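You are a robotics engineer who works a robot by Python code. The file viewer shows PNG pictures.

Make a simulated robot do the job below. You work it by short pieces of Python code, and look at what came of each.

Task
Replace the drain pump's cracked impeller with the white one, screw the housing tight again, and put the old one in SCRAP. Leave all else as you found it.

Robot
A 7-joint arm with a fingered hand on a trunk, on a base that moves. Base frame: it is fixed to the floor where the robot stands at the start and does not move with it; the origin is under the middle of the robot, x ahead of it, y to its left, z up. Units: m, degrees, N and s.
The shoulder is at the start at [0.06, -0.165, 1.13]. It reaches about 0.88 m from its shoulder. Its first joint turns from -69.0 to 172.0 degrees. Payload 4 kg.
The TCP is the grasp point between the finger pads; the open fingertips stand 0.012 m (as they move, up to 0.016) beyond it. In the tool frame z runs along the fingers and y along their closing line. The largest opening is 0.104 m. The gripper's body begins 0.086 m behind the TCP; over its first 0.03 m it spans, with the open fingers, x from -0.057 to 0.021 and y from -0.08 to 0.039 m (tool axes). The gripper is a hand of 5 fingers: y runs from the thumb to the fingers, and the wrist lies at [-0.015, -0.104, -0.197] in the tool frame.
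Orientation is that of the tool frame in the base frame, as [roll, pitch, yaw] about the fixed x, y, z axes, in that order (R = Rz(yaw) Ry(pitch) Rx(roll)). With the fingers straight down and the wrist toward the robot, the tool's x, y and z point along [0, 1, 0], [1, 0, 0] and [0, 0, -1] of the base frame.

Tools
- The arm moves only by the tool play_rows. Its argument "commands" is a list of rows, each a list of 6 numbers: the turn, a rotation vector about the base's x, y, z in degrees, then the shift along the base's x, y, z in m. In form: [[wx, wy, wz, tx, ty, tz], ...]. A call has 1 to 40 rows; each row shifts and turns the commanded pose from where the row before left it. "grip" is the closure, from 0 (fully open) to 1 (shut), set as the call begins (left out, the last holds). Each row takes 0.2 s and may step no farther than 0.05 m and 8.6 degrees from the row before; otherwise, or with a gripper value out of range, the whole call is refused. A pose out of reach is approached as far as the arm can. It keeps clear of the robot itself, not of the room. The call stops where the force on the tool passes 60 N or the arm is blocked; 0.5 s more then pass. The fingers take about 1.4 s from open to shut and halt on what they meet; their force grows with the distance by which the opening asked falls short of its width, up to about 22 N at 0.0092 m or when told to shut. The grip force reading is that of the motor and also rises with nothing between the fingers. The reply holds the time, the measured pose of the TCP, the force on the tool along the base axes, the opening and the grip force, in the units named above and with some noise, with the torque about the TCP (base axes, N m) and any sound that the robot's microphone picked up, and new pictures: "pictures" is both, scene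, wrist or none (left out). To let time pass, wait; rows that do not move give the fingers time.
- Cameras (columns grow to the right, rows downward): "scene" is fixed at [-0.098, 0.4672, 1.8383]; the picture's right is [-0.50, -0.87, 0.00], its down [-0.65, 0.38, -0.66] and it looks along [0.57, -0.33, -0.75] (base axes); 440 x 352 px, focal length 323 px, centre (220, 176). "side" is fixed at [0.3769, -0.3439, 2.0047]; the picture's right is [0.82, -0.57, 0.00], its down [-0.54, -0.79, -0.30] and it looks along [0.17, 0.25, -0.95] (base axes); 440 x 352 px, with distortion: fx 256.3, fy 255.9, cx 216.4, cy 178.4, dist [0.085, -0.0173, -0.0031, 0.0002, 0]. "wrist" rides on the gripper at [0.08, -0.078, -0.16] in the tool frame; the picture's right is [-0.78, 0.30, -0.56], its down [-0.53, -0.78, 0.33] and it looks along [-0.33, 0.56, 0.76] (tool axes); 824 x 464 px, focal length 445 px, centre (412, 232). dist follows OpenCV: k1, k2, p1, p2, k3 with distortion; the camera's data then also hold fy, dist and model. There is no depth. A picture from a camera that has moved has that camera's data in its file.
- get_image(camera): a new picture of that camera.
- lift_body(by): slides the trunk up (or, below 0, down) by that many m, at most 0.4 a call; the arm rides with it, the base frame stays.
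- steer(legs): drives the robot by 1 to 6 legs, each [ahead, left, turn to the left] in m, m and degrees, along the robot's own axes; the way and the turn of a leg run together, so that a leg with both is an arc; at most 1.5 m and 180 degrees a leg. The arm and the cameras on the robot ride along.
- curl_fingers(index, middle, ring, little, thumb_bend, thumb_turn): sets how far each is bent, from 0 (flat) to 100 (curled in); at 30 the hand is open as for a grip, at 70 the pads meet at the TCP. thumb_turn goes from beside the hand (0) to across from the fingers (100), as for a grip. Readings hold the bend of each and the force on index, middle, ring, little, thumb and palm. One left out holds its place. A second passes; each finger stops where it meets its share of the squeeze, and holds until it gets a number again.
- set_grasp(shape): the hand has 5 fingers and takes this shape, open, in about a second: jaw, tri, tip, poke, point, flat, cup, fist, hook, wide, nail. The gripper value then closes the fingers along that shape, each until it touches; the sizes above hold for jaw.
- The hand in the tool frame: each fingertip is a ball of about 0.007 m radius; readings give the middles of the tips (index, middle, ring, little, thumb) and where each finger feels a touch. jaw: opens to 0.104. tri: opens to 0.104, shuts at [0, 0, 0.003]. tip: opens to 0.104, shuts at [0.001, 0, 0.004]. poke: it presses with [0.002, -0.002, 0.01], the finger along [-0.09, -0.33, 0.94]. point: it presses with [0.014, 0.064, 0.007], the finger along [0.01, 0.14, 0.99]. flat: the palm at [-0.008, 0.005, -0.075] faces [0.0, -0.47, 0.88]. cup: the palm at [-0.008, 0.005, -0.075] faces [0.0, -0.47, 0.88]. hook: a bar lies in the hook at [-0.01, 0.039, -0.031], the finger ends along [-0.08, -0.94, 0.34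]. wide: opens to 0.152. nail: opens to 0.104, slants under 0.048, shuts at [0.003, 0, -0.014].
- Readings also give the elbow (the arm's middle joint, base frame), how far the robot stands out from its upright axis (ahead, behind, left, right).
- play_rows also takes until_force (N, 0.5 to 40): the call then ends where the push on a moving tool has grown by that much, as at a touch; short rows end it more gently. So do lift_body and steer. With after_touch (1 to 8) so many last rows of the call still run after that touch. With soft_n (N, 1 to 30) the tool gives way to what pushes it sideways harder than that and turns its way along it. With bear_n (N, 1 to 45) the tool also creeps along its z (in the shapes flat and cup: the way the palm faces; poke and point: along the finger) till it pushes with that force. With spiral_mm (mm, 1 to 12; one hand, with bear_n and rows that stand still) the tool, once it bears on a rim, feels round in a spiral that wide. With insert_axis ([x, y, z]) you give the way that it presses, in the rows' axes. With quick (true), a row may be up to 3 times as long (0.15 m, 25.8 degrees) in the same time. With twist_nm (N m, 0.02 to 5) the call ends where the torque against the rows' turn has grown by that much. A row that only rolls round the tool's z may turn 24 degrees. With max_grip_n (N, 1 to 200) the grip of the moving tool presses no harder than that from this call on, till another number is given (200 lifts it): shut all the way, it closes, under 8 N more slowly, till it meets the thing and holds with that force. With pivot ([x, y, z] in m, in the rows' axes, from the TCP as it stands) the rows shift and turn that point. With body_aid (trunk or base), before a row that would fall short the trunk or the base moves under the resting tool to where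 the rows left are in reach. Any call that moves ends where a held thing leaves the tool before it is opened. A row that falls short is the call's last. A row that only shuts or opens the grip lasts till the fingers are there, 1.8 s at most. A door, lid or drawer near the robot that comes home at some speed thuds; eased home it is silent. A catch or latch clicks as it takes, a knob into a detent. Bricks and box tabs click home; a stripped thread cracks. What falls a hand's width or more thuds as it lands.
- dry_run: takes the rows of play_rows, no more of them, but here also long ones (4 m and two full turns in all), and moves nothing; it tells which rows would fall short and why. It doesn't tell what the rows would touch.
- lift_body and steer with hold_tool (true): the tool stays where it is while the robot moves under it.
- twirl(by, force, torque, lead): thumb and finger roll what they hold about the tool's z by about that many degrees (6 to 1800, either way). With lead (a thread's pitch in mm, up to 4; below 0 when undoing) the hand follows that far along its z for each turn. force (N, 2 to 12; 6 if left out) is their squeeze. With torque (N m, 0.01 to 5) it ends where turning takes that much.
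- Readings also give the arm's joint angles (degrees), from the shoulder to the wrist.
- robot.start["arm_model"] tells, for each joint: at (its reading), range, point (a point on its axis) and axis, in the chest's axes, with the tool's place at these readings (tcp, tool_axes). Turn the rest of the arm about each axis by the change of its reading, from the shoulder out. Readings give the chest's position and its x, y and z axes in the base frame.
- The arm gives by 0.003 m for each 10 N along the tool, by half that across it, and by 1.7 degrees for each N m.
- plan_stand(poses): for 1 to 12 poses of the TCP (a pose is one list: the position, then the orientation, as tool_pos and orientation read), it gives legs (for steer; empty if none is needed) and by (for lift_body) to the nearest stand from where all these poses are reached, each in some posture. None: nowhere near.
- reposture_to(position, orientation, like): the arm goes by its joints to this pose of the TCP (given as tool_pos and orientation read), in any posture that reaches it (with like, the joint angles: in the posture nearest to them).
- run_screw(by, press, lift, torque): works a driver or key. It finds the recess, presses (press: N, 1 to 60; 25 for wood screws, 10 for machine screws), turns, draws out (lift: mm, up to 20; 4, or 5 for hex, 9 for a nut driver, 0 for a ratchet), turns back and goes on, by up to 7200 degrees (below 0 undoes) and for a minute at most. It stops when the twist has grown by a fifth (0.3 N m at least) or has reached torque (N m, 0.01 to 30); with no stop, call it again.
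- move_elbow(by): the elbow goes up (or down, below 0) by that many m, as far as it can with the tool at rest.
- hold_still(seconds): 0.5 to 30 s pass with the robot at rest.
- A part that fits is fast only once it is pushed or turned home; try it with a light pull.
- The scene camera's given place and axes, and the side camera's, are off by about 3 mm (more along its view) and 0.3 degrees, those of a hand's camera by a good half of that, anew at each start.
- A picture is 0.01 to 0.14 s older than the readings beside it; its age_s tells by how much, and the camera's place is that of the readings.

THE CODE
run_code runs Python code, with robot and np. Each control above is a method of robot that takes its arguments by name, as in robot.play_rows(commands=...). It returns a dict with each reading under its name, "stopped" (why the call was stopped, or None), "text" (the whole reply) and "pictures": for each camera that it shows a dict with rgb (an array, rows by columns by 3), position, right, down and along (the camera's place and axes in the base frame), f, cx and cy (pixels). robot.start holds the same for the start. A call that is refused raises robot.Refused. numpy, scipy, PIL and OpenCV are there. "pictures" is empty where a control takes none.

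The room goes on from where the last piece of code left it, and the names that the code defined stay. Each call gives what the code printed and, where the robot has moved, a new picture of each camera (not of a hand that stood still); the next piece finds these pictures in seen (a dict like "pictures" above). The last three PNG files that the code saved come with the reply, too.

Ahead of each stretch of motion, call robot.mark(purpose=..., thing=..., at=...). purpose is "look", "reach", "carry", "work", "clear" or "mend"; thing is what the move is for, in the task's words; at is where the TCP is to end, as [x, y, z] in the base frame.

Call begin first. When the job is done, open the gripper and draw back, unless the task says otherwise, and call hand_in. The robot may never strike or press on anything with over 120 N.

Request:
begin()

```text
The code runs in /workdir/runs/start0.
time_s: 0.0
tool_pos: [0.2846, -0.3978, 1.0445]
orientation: [180.0, -0.1, 89.9]
contact_force: [-0.3, -0.2, 0.2]
torque: [0.04, -0.01, 0.03]
grip_width: 0.1036
grasp_force: 0.0
shape: jaw
bend: [30.0, 30.0, 30.0, 30.0, 30.0, 97.0]
finger forces: [0.0, 0.0, 0.0, 0.0, 0.0, 0.1]
fingertips: [[0.0064, 0.0577, 0.0029], [-0.0115, 0.0591, 0.0041], [-0.028, 0.0582, -0.0005], [-0.0434, 0.0576, -0.019], [0.0, -0.0586, 0.0025]]
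joint angles: [-18.3, 58.4, 72.9, 134.2, 86.2, -111.5, 14.5]
elbow: [0.0164, -0.4637, 0.9749]
trunk travel left (down, up): [-0.625, 0.285]
robot x, y, heading: [-0.0016, 0.0041, 0.0]
stands out: [0.36, 0.24, 0.24, 0.535]
chest position: [0.0007, -0.0046, 1.1307]
chest axes: [[1.0, 0.0, -0.0004], [0.0, 1.0, 0.0038], [0.0004, -0.0038, 1.0]]
at 0 s; pictures: scene, wrist, side
```

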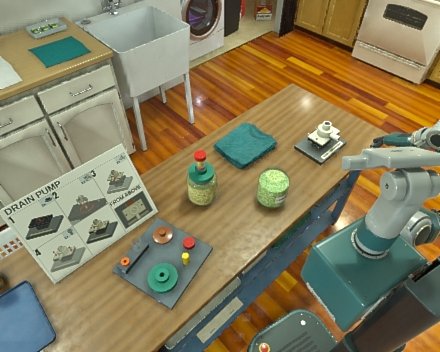

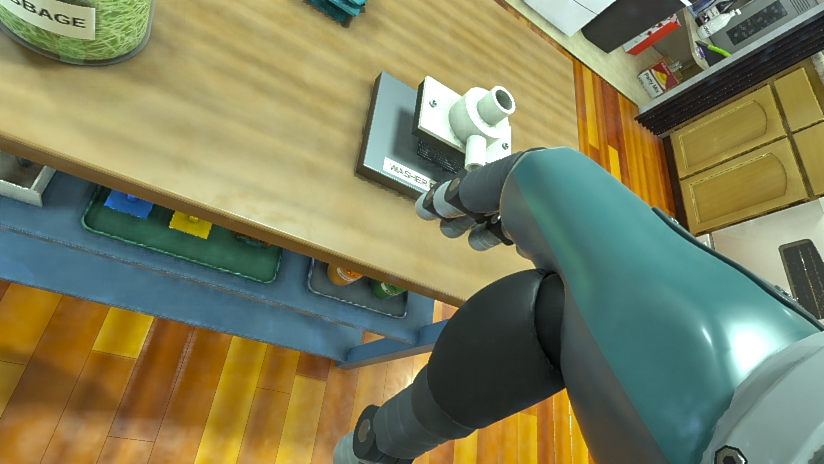

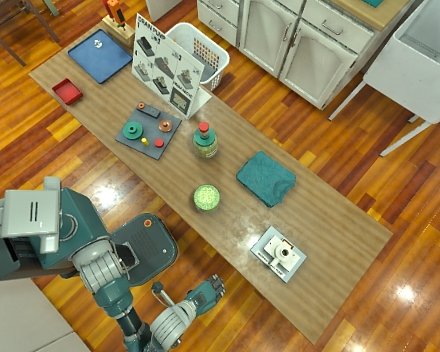

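```python
from PIL import Image
import numpy as np, cv2
print(robot.start.keys())
for k,v in robot.start['pictures'].items():
    print(k,{a:b for a,b in v.items() if a!='rgb'})
print(robot.start['arm_model'])
def crop(p,box,s,name):
    im=Image.fromarray(p['rgb'] if isinstance(p,dict) else p).crop(box)
    im=im.resize((int(im.width*s),int(im.height*s)),Image.BICUBIC); im.save(name)
P=robot.start['pictures']
crop(P['scene'],(0,0,440,352),3,'a.png')
crop(P['side'],(0,0,440,352),3,'b.png')
crop(P['scene'],(0,130,180,310),6,'c.png')
```

```text
dict_keys(['stopped', 'text', 'time_s', 'tool_pos', 'orientation', 'contact_force', 'torque', 'grip_width', 'grasp_force', 'shape', 'bend', 'finger forces', 'fingertips', 'joint angles', 'elbow', 'trunk travel left (down, up)', 'robot x, y, heading', 'stands out', 'chest position', 'chest axes', 'pictures', 'arm_model'])
scene {'position': array([-0.098 ,  0.4672,  1.8383]), 'right': array([-0.4996, -0.8662,  0.    ]), 'down': array([-0.652 ,  0.376 , -0.6584]), 'along': array([ 0.5704, -0.329 , -0.7526]), 'f': 323.4, 'cx': 220.0, 'cy': 176.0, 'age_s': 0.076}
wrist {'position': array([ 0.2074, -0.3185,  1.206 ]), 'right': array([ 0.2977, -0.776 ,  0.556 ]), 'down': array([-0.7759, -0.536 , -0.3326]), 'along': array([ 0.5562, -0.3324, -0.7617]), 'f': 444.9, 'cx': 412.0, 'cy': 232.0, 'age_s': 0.079}
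side {'position': array([ 0.3769, -0.3439,  2.0047]), 'right': array([ 0.8227, -0.5685,  0.    ]), 'down': array([-0.5426, -0.7852, -0.2984]), 'along': array([ 0.1696,  0.2455, -0.9544]), 'f': 256.3, 'cx': 216.4, 'cy': 178.4, 'fy': 255.9, 'dist': array([ 0.085 , -0.0173, -0.0031,  0.0002,  0.    ]), 'model': 'radial', 'age_s': 0.087}
{'at': [-18.32, 58.43, 72.91, 134.24, 86.25, -111.54, 14.55], 'range': [[-66.0, 170.0], [-23.0, 147.0], [-147.0, 147.0], [2.0, 144.0], [-164.0, 164.0], [-115.0, 115.0], [-172.0, 172.0]], 'point': [[0.0595, -0.0907, 0.0003], [0.0595, -0.1607, 0.0005], [0.0428, -0.2478, -0.0498], [0.0143, -0.461, -0.1537], [0.0704, -0.4557, -0.0658], [0.1787, -0.4036, 0.1156], [0.2118, -0.4039, 0.0717]], 'axis': [[0.0, -1.0, 0.0038], [-0.9494, 0.0012, 0.314], [-0.1644, -0.8539, -0.4937], [-0.8289, -0.1517, 0.5384], [0.4977, 0.2392, 0.8337], [0.2004, -0.9669, 0.1577], [0.6021, -0.0054, -0.7984]], 'slides': [False, False, False, False, False, False, False], 'tcp': [0.2832, -0.3899, -0.0817], 'tool_axes': [[0.0001, 1.0, -0.0067], [1.0, -0.0001, 0.0004], [0.0004, -0.0067, -1.0]]}
at 0 s; pictures: a.png, b.png, c.png
```

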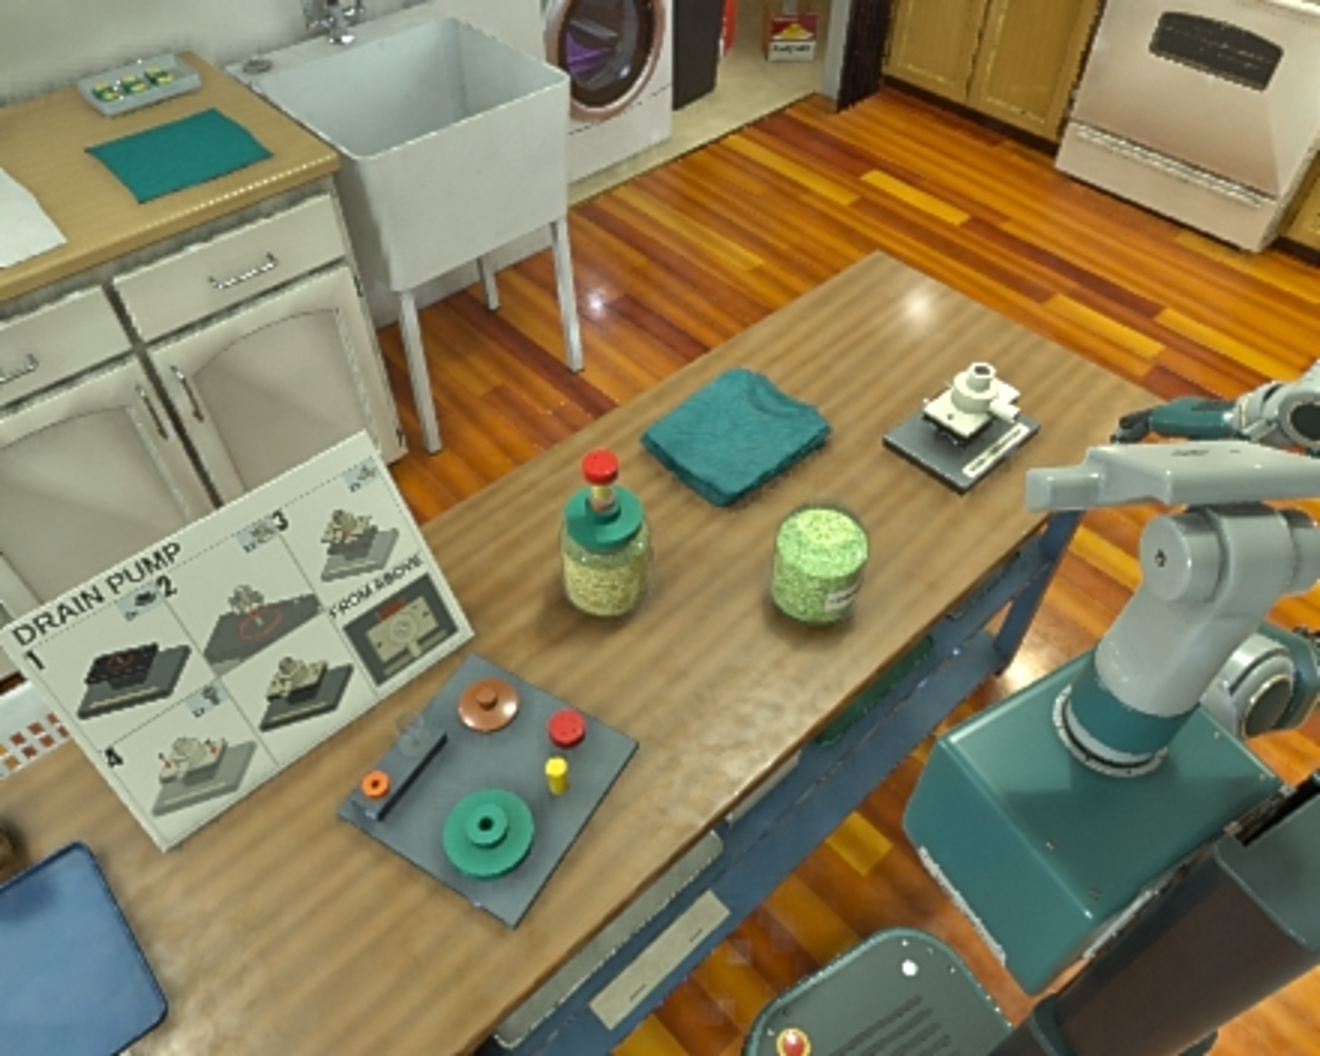

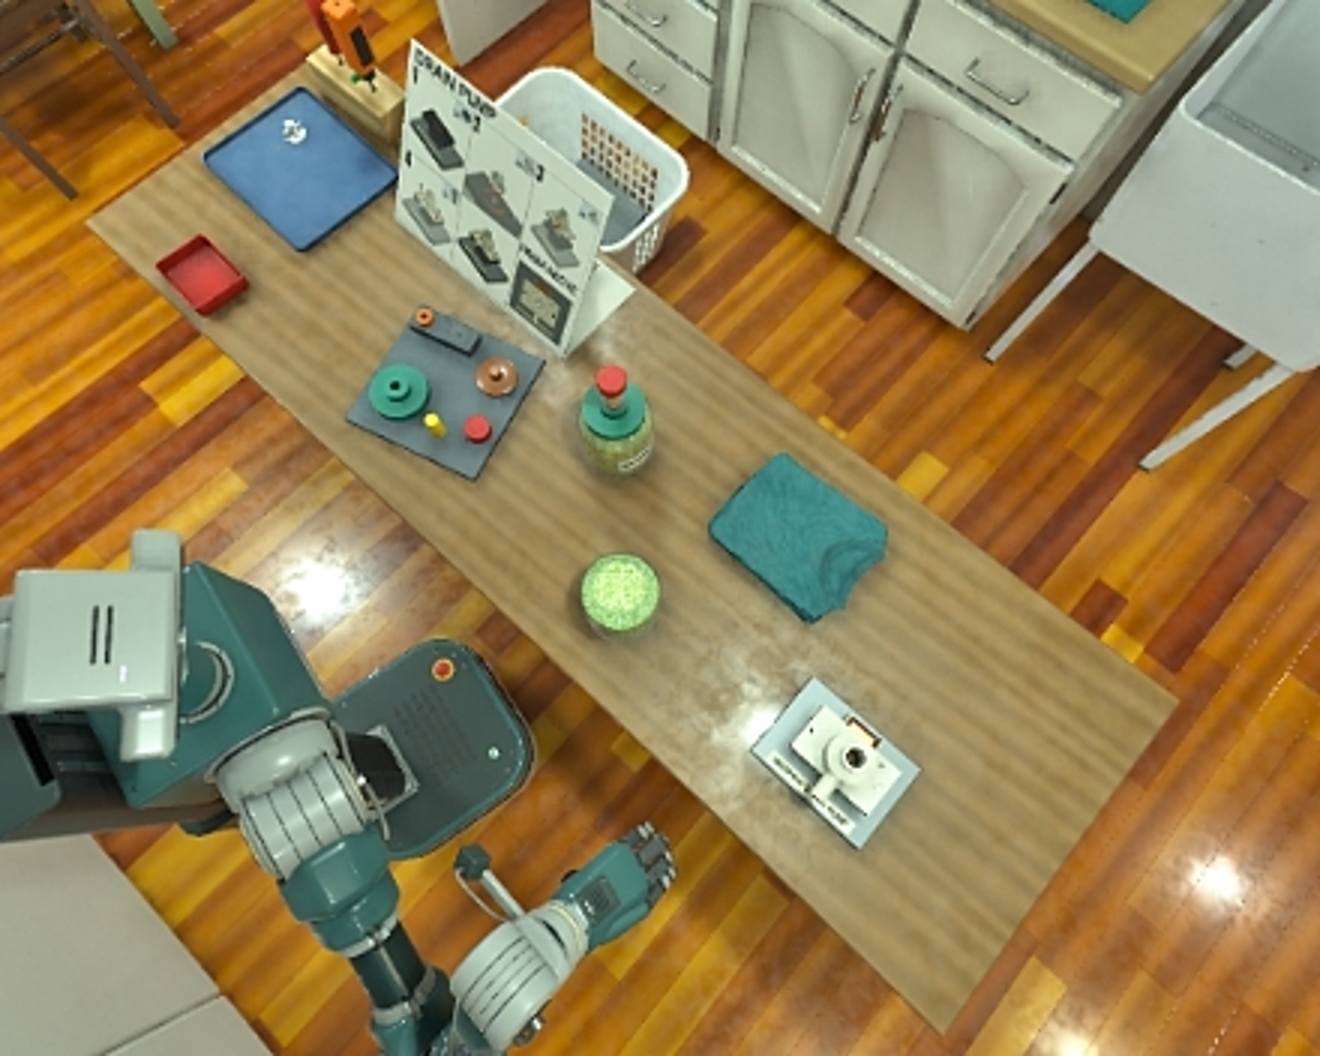

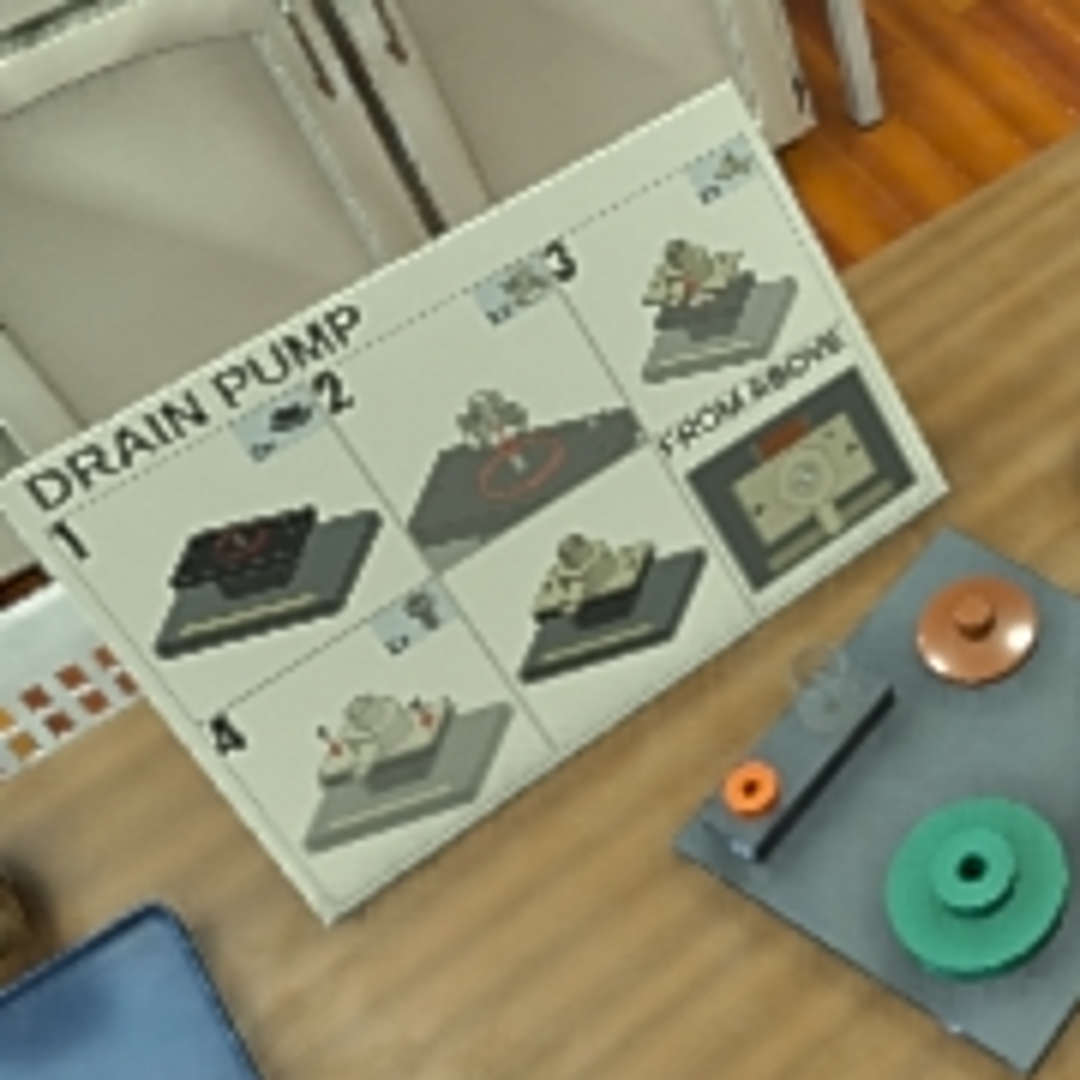

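```python
def avg(cam,n=8):
    ims=[]
    for i in range(n):
        r=robot.get_image(camera=cam)
        p=r['pictures'][cam]
        ims.append(p['rgb'].astype(float))
    p=dict(p); p['rgb']=np.clip(np.mean(ims,0),0,255).astype(np.uint8)
    return p
S=avg('scene');D=avg('side');W0=avg('wrist',4)
def ray(p,u,v):
    if 'dist' in p:
        K=np.array([[p['f'],0,p['cx']],[0,p.get('fy',p['f']),p['cy']],[0,0,1]])
        x,y=cv2.undistortPoints(np.array([[[u,v]]],float),K,np.array(p['dist']))[0,0]
    else:
        x,y=(u-p['cx'])/p['f'],(v-p['cy'])/p['f']
    d=x*np.array(p['right'])+y*np.array(p['down'])+np.array(p['along'])
    return np.array(p['position']),d/np.linalg.norm(d)
def onz(p,u,v,z):
    o,d=ray(p,u,v); return o+d*(z-o[2])/d[2]
def tri(*obs):
    A=np.zeros((3,3));b=np.zeros(3);R=[]
    for p,u,v in obs:
        o,d=ray(p,u,v);M=np.eye(3)-np.outer(d,d);A+=M;b+=M@o;R.append((o,M))
    X=np.linalg.solve(A,b)
    return X,[round(float(np.linalg.norm(M@(X-o))),4) for o,M in R]
def proj(p,X):
    X=np.array(X,float)-p['position']
    c=np.array([X@p['right'],X@p['down'],X@p['along']])
    if 'dist' in p:
        K=np.array([[p['f'],0,p['cx']],[0,p.get('fy',p['f']),p['cy']],[0,0,1]])
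        return cv2.projectPoints(c[None],np.zeros(3),np.zeros(3),K,np.array(p['dist']))[0].ravel()
    return np.array([p['cx']+p['f']*c[0]/c[2],p['cy']+p['f']*c[1]/c[2]])
np.set_printoptions(precision=4,suppress=True,linewidth=150)
print('table corner',tri((S,880/3,251/3),(D,1178/3,700/3)))
print('plate corner',tri((S,513/3,924/3),(D,347/3,415/3)))
print('plate corner',tri((S,638/3,745/3),(D,474/3,478/3)))
print('pump top',tri((S,982/3,370/3),(D,855/3,757/3),(W0,504,99)))
crop(D,(40,0,160,120),9,'a.png')
crop(W0,(340,50,560,220),5,'b.png')
crop(D,(240,215,320,295),12,'c.png')
```

```text
table corner (array([ 1.0876, -0.6953,  0.8006]), [0.0029, 0.0029])
plate corner (array([0.2878, 0.4245, 0.8102]), [0.0036, 0.0036])
plate corner (array([0.4045, 0.2101, 0.8064]), [0.0028, 0.0028])
pump top (array([ 0.6137, -0.4767,  0.9421]), [0.0023, 0.0004, 0.0022])
at 0 s; pictures: a.png, b.png, c.png
```

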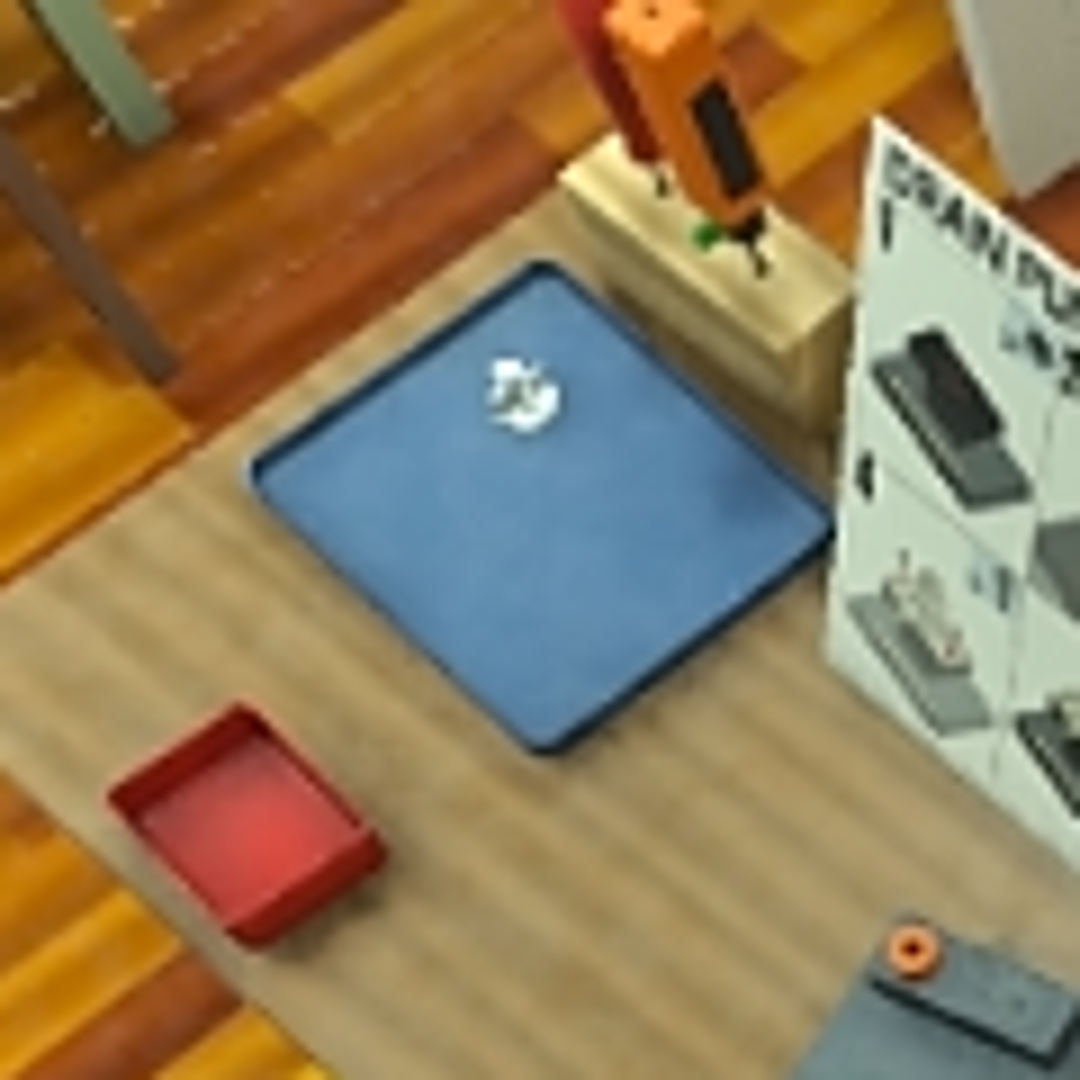

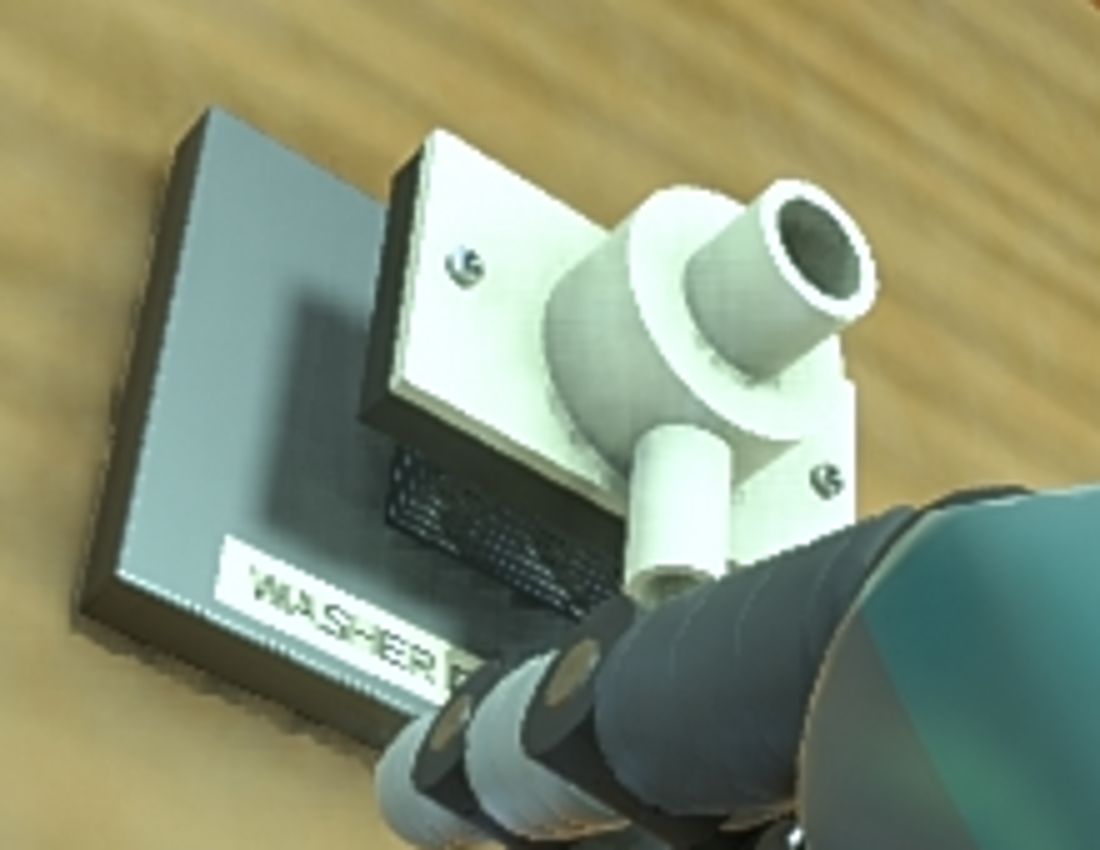

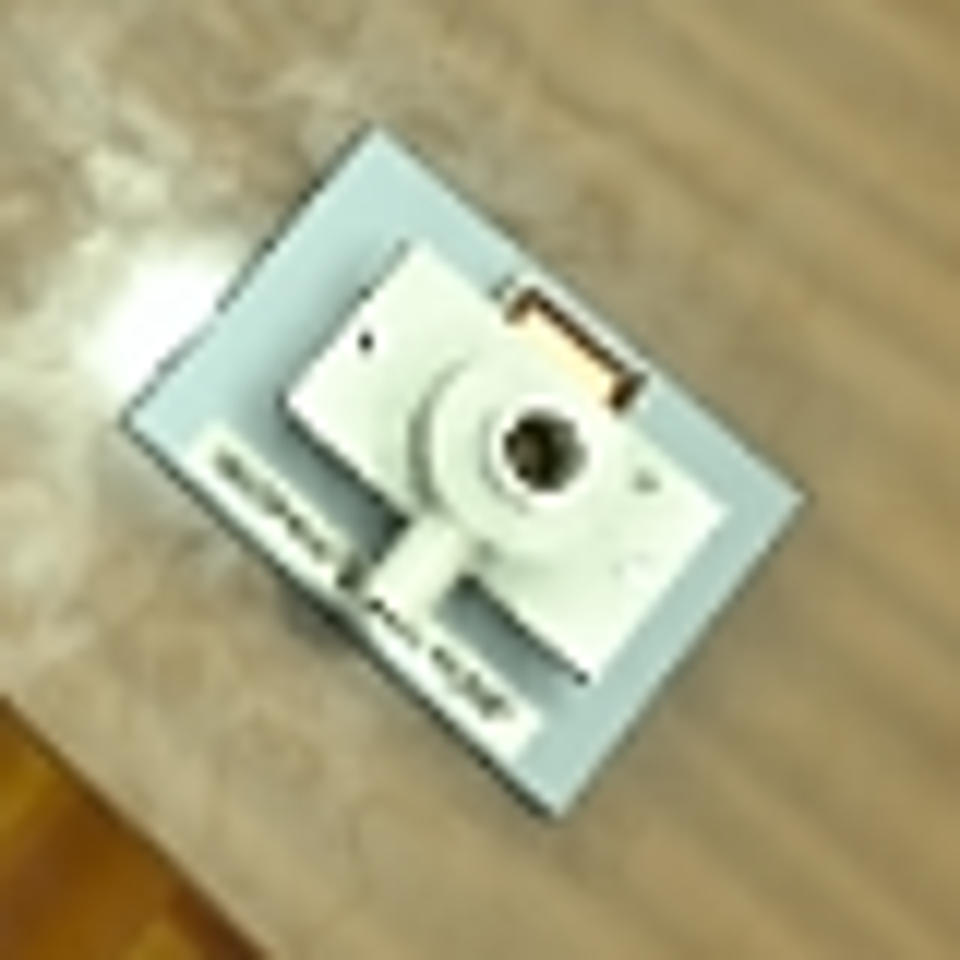

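```python
zt=0.80
for n,(u,v) in dict(nearL=(87/3,222/3),nearR=(947/3,1032/3),farR=(1178/3,700/3),farL=(305/3,65/3)).items(): print(n,onz(D,u,v,zt))
def c9(u,v): return 40+u/9-0.5,v/9-0.5
for n,(u,v,z) in dict(imp=(522,395,.815),t1=(540,258,.81),t2=(248,472,.81),t3=(540,755,.81),t4=(835,520,.81),b1=(240,703,.84),b2=(108,798,.84),b3=(235,935,.84),b4=(380,835,.84),r1=(560,178,.88),r2=(785,350,.88),rb=(805,440,.80),hole1=(762,270,.88),hole2=(663,192,.88)).items(): print(n,onz(D,*c9(u,v),z))
def c12(u,v): return 240+u/12-.5,215+v/12-.5
def c5(u,v): return 340+u/5-.5,50+v/5-.5
for n,(a,b) in dict(s1=((367,342),(465,266)),s2=((630,568),(826,480)),top=((543,450),(819,248)),fl=((287,405),(393,380)),bl=((415,238),(438,128)),basefl=((122,420),(118,572)),basebl=((375,125),(211,106))).items():
    print(n,tri((D,*c12(*a)),(W0,*c5(*b))))
crop(W0,(0,100,460,400),3,'a.png')
crop(S,(280,100,360,180),12,'b.png')
crop(D,(80,0,150,60),15,'c.png')
```

```text
nearL [0.0985 1.014  0.8   ]
nearR [ 0.5218 -0.8277  0.8   ]
farR [ 1.0907 -0.6942  0.8   ]
farL [0.5843 1.1225 0.8   ]
imp [0.4908 0.9856 0.815 ]
t1 [0.5505 1.0769 0.81  ]
t2 [0.3272 1.0274 0.81  ]
t3 [0.3768 0.7572 0.81  ]
t4 [0.6052 0.8081 0.81  ]
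b1 [0.2524 0.8513 0.84  ]
b2 [0.1636 0.8328 0.84  ]
b3 [0.1819 0.7151 0.84  ]
b4 [0.2773 0.7307 0.84  ]
r1 [0.5784 1.0389 0.88  ]
r2 [0.6276 0.8594 0.88  ]
rb [0.6216 0.8792 0.8   ]
hole1 [0.6451 0.9166 0.88  ]
hole2 [0.6245 0.9976 0.88  ]
s1 (array([ 0.5974, -0.4209,  0.8928]), [0.0017, 0.0017])
s2 (array([ 0.6245, -0.5285,  0.8911]), [0.0013, 0.0013])
top (array([ 0.6132, -0.4758,  0.9441]), [0.0011, 0.0011])
fl (array([ 0.5632, -0.4209,  0.8843]), [0.0001, 0.0001])
bl (array([ 0.6346, -0.4029,  0.8881]), [0.0018, 0.0018])
basefl (array([ 0.5186, -0.3965,  0.8325]), [0.0019, 0.0019])
basebl (array([ 0.6625, -0.3646,  0.8281]), [0.0014, 0.0014])
at 0 s; pictures: a.png, b.png, c.png
```

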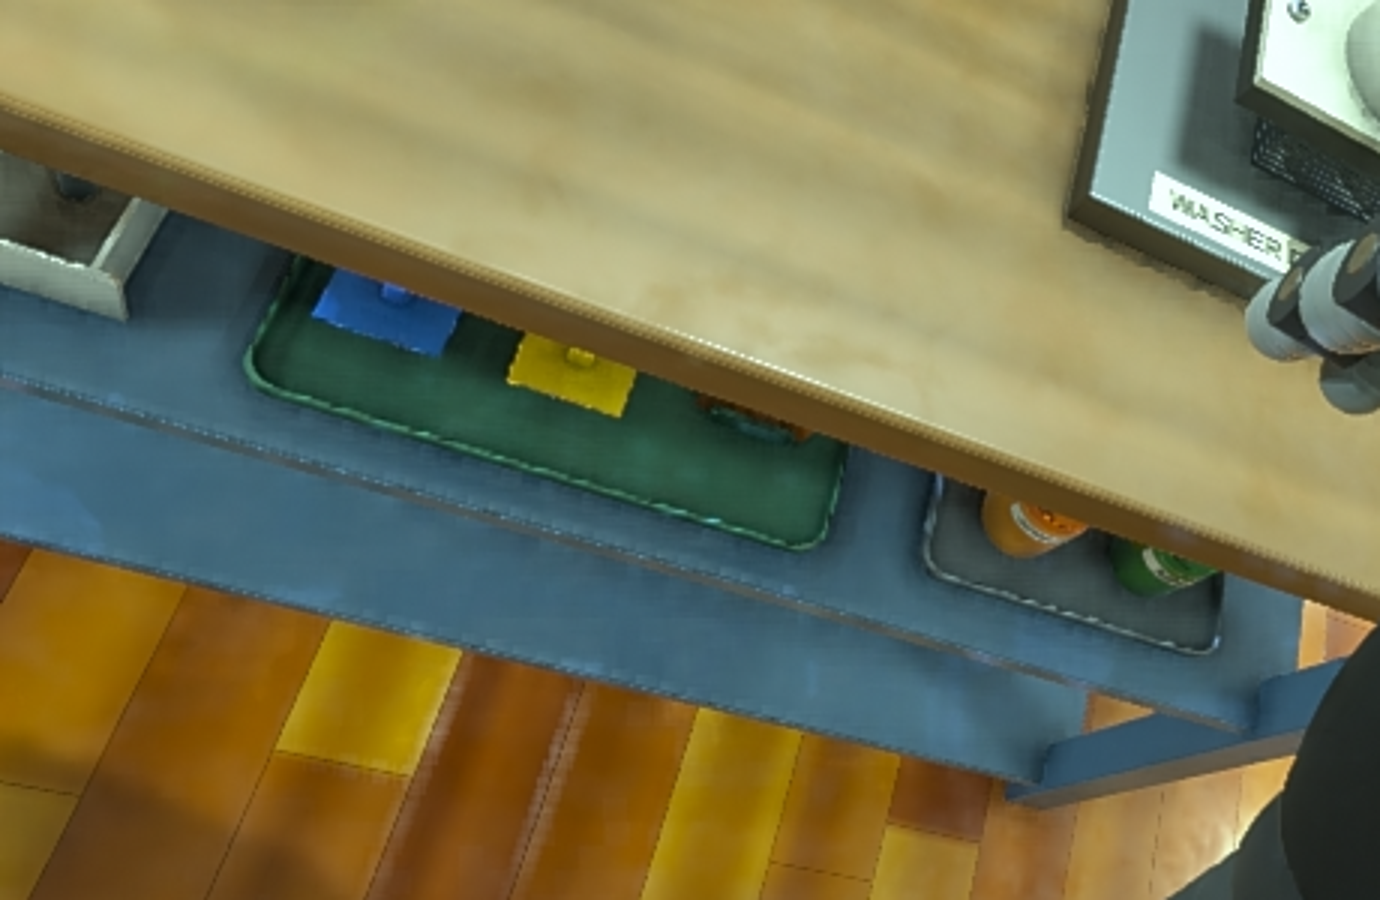

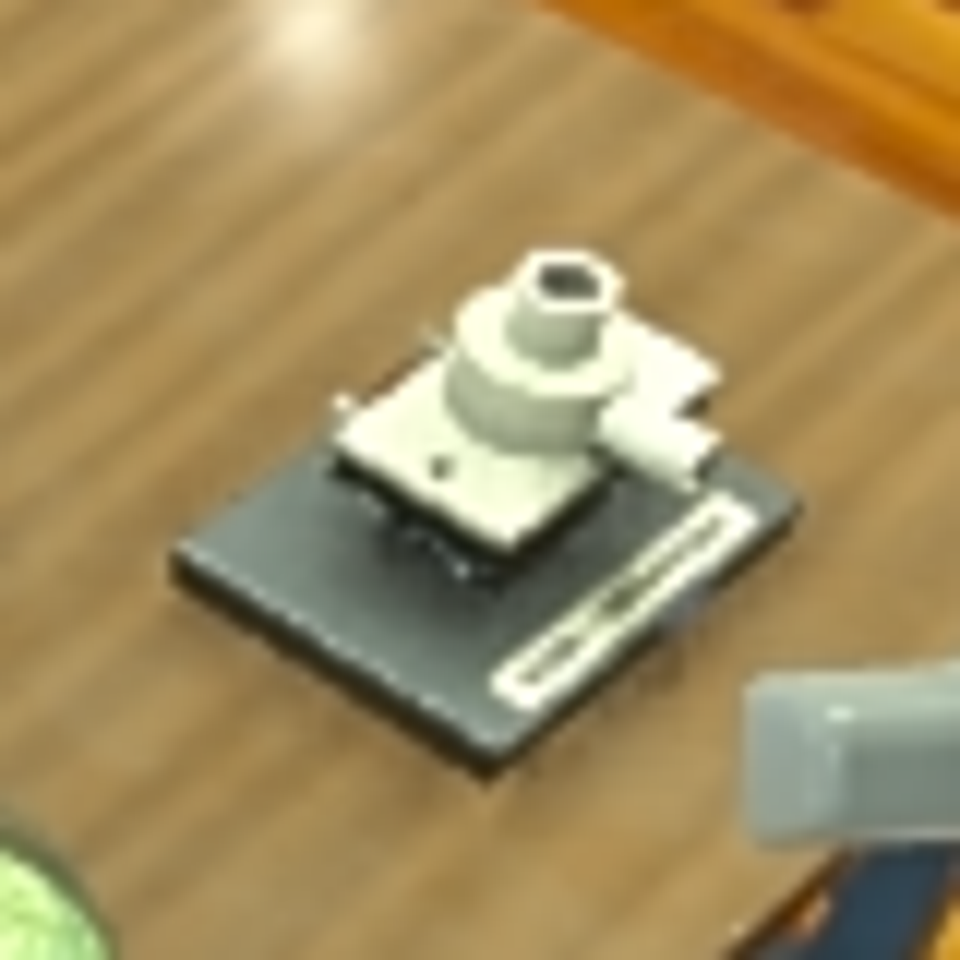

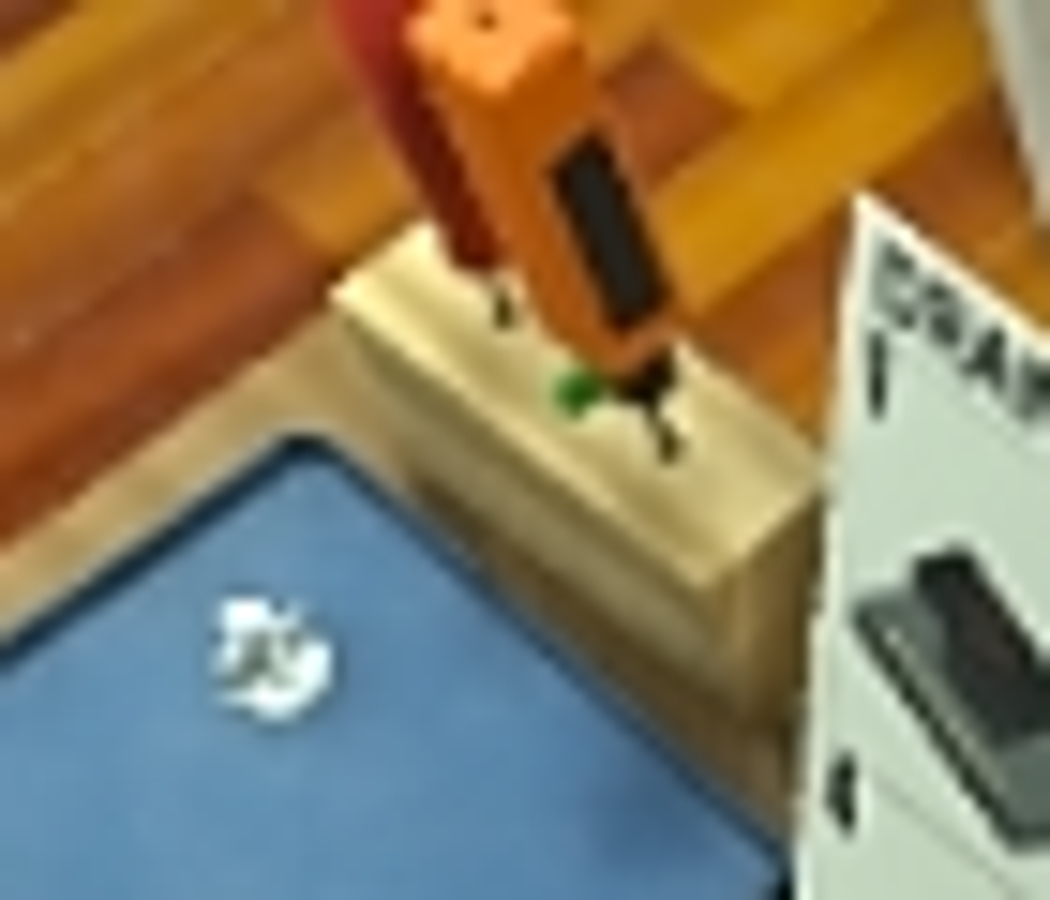

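```python
from scipy.spatial.transform import Rotation as Rot
TH=np.radians(12.95)
N=np.array([np.cos(TH),np.sin(TH),0]);L=np.array([-np.sin(TH),np.cos(TH),0]);Z=np.array([0,0,1.])
def tf(X): return np.array([X@N,X@L,X[2]])
def ft(a,b,z): return a*N+b*L+z*Z
for n,(u,v,z) in dict(chair1=(74,195,0),chair2=(175,123,0),chair3=(165,45,0),basefront1=(535,760,.25),basefront2=(475,645,.25),basef3=(520,800,.25)).items(): print(n,tf(onz(D,u/3,v/3,z)),onz(D,u/3,v/3,z))
for z in (0,.4,.75,.9): print(z,tf(onz(D,88/3,835/3,z)),tf(onz(D,272/3,1055/3,z)),tf(onz(D,0,842/3,z)))
for n,(a,b) in dict(cardTR=((366,431),(612,197)),cardBR=((474,635),(563,355)),cardTL=((0,622),(412,40)),cardBL=((164,851),(397,216)),bottle=((600,463),(611,378)),jar=((821,538),(621,592)),estop=((792,1043),(443,668)),led=((909,967),(493,752))).items():
    X,e=tri((S,a[0]/3-.5,a[1]/3-.5),(D,b[0]/3-.5,b[1]/3-.5));print(n,tf(X),e)
# table height from W0 & side near the pump
print('base bottom',tri((W0,*c5(78,610)),(S,280+487/12-.5,100+782/12-.5)))
print('base top',tri((W0,*c5(118,572)),(S,280+492/12-.5,100+755/12-.5),(D,*c12(122,420))))
for z in (1.0,1.05,1.1,1.15): print(z,tf(onz(D,80+488/15-.5,22/15-.5,z)))
for z in (.86,.88,.9,.92): print(z,tf(onz(D,80+668/15-.5,452/15-.5,z)))
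crop(D,(0,170,220,352),5,'a.png')
crop(S,(130,230,440,352),4,'b.png')
```

```text
chair1 [0.3776 1.9882 0.    ] [-0.0775  2.0223  0.    ]
chair2 [0.7481 1.9907 0.    ] [0.283  2.1077 0.    ]
chair3 [0.9185 2.2456 0.    ] [0.3919 2.3944 0.    ]
basefront1 [ 0.1481 -0.2127  0.25  ] [ 0.192  -0.1741  0.25  ]
basefront2 [0.2336 0.0661 0.25  ] [0.2128 0.1168 0.25  ]
basef3 [ 0.0694 -0.2469  0.25  ] [ 0.1229 -0.2251  0.25  ]
0 [-0.6799  0.4743  0.    ] [-0.6794 -0.1934  0.    ] [-0.8154  0.6078  0.    ]
0.4 [-0.4863  0.2959  0.4   ] [-0.4859 -0.2385  0.4   ] [-0.5948  0.4028  0.4   ]
0.75 [-0.3169  0.1399  0.75  ] [-0.3166 -0.278   0.75  ] [-0.4018  0.2234  0.75  ]
0.9 [-0.2443  0.073   0.9   ] [-0.2441 -0.295   0.9   ] [-0.319   0.1465  0.9   ]
cardTR [0.8478 0.166  1.0688] [0.0014, 0.0014]
cardBR [0.703  0.1656 0.813 ] [0.0043, 0.0043]
cardTL [0.8405 0.5697 1.0789] [0.0009, 0.0009]
cardBL [0.7012 0.5816 0.8109] [0.0048, 0.0048]
bottle [ 0.6475 -0.0176  1.0374] [0.0007, 0.0007]
jar [ 0.4534 -0.2132  0.9111] [0.0025, 0.0025]
estop [0.1507 0.0827 0.2623] [0.0001, 0.0001]
led [ 0.0996 -0.1302  0.2604] [0.0003, 0.0003]
base bottom (array([ 0.5262, -0.4004,  0.802 ]), [0.0009, 0.0009])
base top (array([ 0.5222, -0.3962,  0.8236]), [0.0045, 0.0031, 0.0024])
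1.0 [0.8517 0.7915 1.    ]
1.05 [0.8237 0.7312 1.05  ]
1.1 [0.7958 0.6709 1.1   ]
1.15 [0.7679 0.6107 1.15  ]
0.86 [0.8427 0.7694 0.86  ]
0.88 [0.8331 0.7486 0.88  ]
0.9 [0.8234 0.7278 0.9   ]
0.92 [0.8138 0.707  0.92  ]
at 0 s; pictures: a.png, b.png
```

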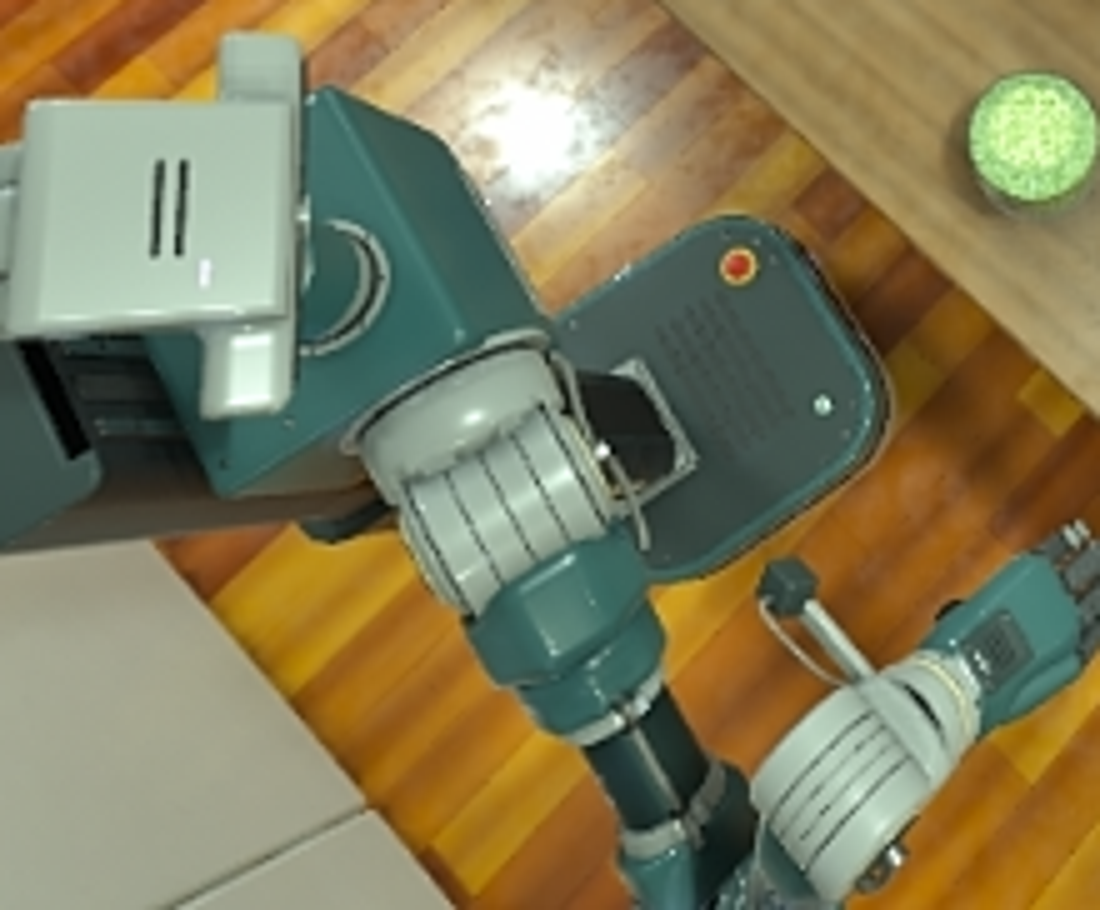

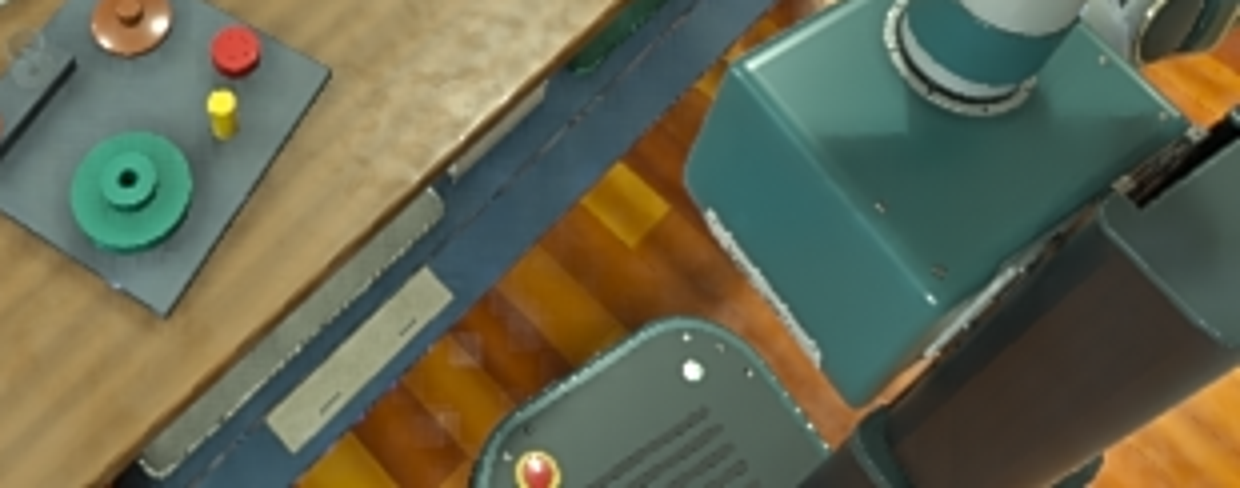

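```python
def show(r,keys=('stopped','time_s','tool_pos','orientation','contact_force','torque','grip_width','grasp_force','finger forces','joint angles','elbow','robot x, y, heading','chest position')):
    global last
    last=r
    for k in keys:
        if k in r: print(k,r[k])
    ks=set(robot.start.keys())
    for k in r:
        if k not in ks: print('*',k,r[k])
    print('table frame',tf(np.array(r['tool_pos'])))
robot.mark(purpose='reach',thing='electric screwdriver in the rack',at=[0.645,0.917,1.0])
r=robot.steer(legs=[[0.0,0.15,12.95],[0.0,0.75,0]])
print(r['text']); show(r)
print({a:b for a,b in r['pictures']['scene'].items() if a!='rgb'})
r=robot.lift_body(by=0.14); show(r)
```

```text
time_s: 5.0
tool_pos: [0.1879, 0.5296, 1.0441]
orientation: [-179.8, -0.1, 102.4]
contact_force: [0.2, -0.1, -0.7]
torque: [-0.03, -0.02, -0.04]
grip_width: 0.1037
grasp_force: 0.1
shape: jaw
bend: [30.0, 30.0, 30.0, 30.0, 30.0, 97.0]
finger forces: [0.1, 0.0, 0.1, 0.1, 0.0, 0.0]
fingertips: [[0.0064, 0.0577, 0.0029], [-0.0115, 0.0591, 0.0041], [-0.028, 0.0582, -0.0005], [-0.0434, 0.0576, -0.019], [0.0, -0.0586, 0.0025]]
joint angles: [-18.4, 58.3, 72.9, 134.1, 86.2, -111.5, 14.5]
elbow: [-0.0626, 0.4074, 0.9738]
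trunk travel left (down, up): [-0.625, 0.285]
robot x, y, heading: [-0.1748, 0.8533, 12.4]
stands out: [0.36, 0.24, 0.24, 0.535]
chest position: [-0.1748, 0.854, 1.1306]
chest axes: [[0.9767, 0.2148, -0.0004], [-0.2148, 0.9767, 0.0043], [0.0013, -0.0042, 1.0]]
stopped None
time_s 5.0
tool_pos [0.1879, 0.5296, 1.0441]
orientation [-179.8, -0.1, 102.4]
contact_force [0.2, -0.1, -0.7]
torque [-0.03, -0.02, -0.04]
grip_width 0.1037
grasp_force 0.1
finger forces [0.1, 0.0, 0.1, 0.1, 0.0, 0.0]
joint angles [-18.4, 58.3, 72.9, 134.1, 86.2, -111.5, 14.5]
elbow [-0.0626, 0.4074, 0.9738]
robot x, y, heading [-0.1748, 0.8533, 12.4]
chest position [-0.1748, 0.854, 1.1306]
table frame [0.3018 0.474  1.0441]
{'position': array([-0.098 ,  0.4672,  1.8383]), 'right': array([-0.4996, -0.8662,  0.    ]), 'down': array([-0.652 ,  0.376 , -0.6584]), 'along': array([ 0.5704, -0.329 , -0.7526]), 'f': 323.4, 'cx': 220.0, 'cy': 176.0, 'age_s': 0.098}
stopped None
time_s 7.3
tool_pos [0.1874, 0.5308, 1.1849]
orientation [-179.8, 0.0, 102.4]
contact_force [0.4, -0.2, -0.4]
torque [0.02, 0.01, 0.04]
grip_width 0.1037
grasp_force 0.1
finger forces [0.1, 0.0, 0.0, 0.0, 0.0, 0.1]
joint angles [-18.3, 58.2, 72.6, 134.3, 86.0, -111.4, 14.4]
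elbow [-0.0616, 0.4068, 1.1134]
robot x, y, heading [-0.1748, 0.8535, 12.4]
chest position [-0.175, 0.8543, 1.2712]
table frame [0.3016 0.4753 1.1849]
at 7 s; pictures: scene, wrist, side
```

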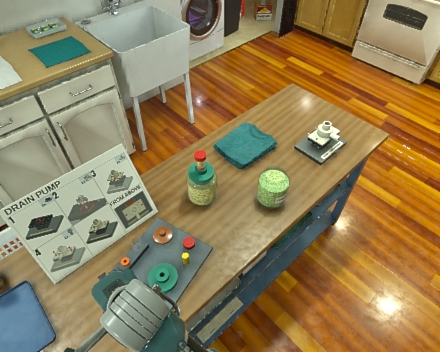

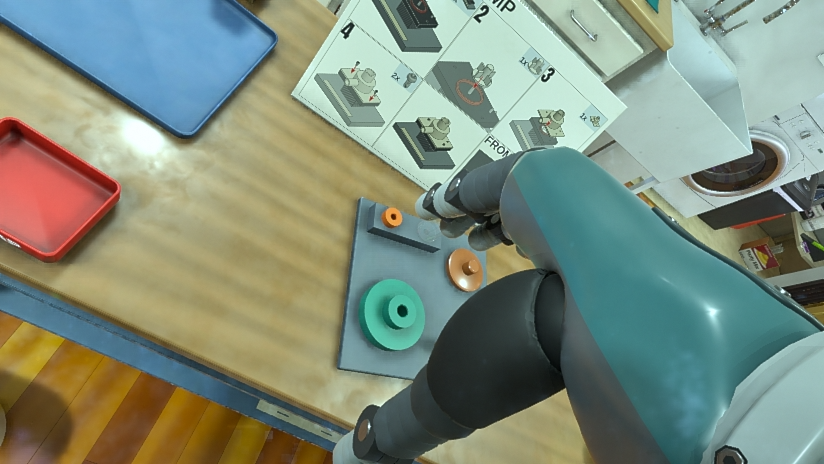

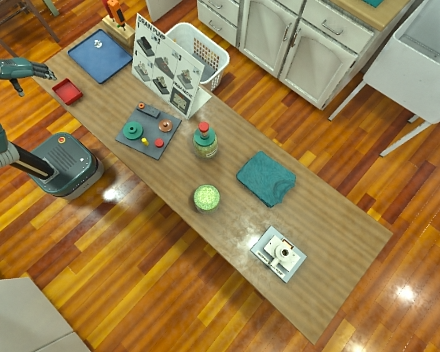

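```python
W1=avg('wrist',6)
def rectify(p,origin,ex,ey,w,h,res):
    us,vs=np.meshgrid(np.arange(int(w/res))*res,np.arange(int(h/res))*res)
    X=np.array(origin)+us[...,None]*ex+vs[...,None]*ey-np.array(p['position'])
    cz=X@np.array(p['along'])
    x=X@np.array(p['right'])/cz;y=X@np.array(p['down'])/cz
    if 'dist' in p:
        k1,k2,p1,p2,k3=p['dist'];r2=x*x+y*y;q=1+k1*r2+k2*r2*r2
        x,y=x*q+2*p1*x*y+p2*(r2+2*x*x),y*q+p1*(r2+2*y*y)+2*p2*x*y
    mx=(p['cx']-.5+p['f']*x).astype(np.float32);my=(p['cy']-.5+p.get('fy',p['f'])*y).astype(np.float32)
    return cv2.remap(p['rgb'],mx,my,cv2.INTER_CUBIC)
TL=ft(.8405,.575,1.0789);ey=ft(.7012,.575,.8109)-TL;h=np.linalg.norm(ey);ey/=h
Image.fromarray(rectify(W1,TL+0.02*L,-L,ey,.45,h+.02,.0003)).save('a.png')
crop(W1,(0,100,140,280),6,'b.png')
```

```text
at 7 s; pictures: a.png, b.png
```

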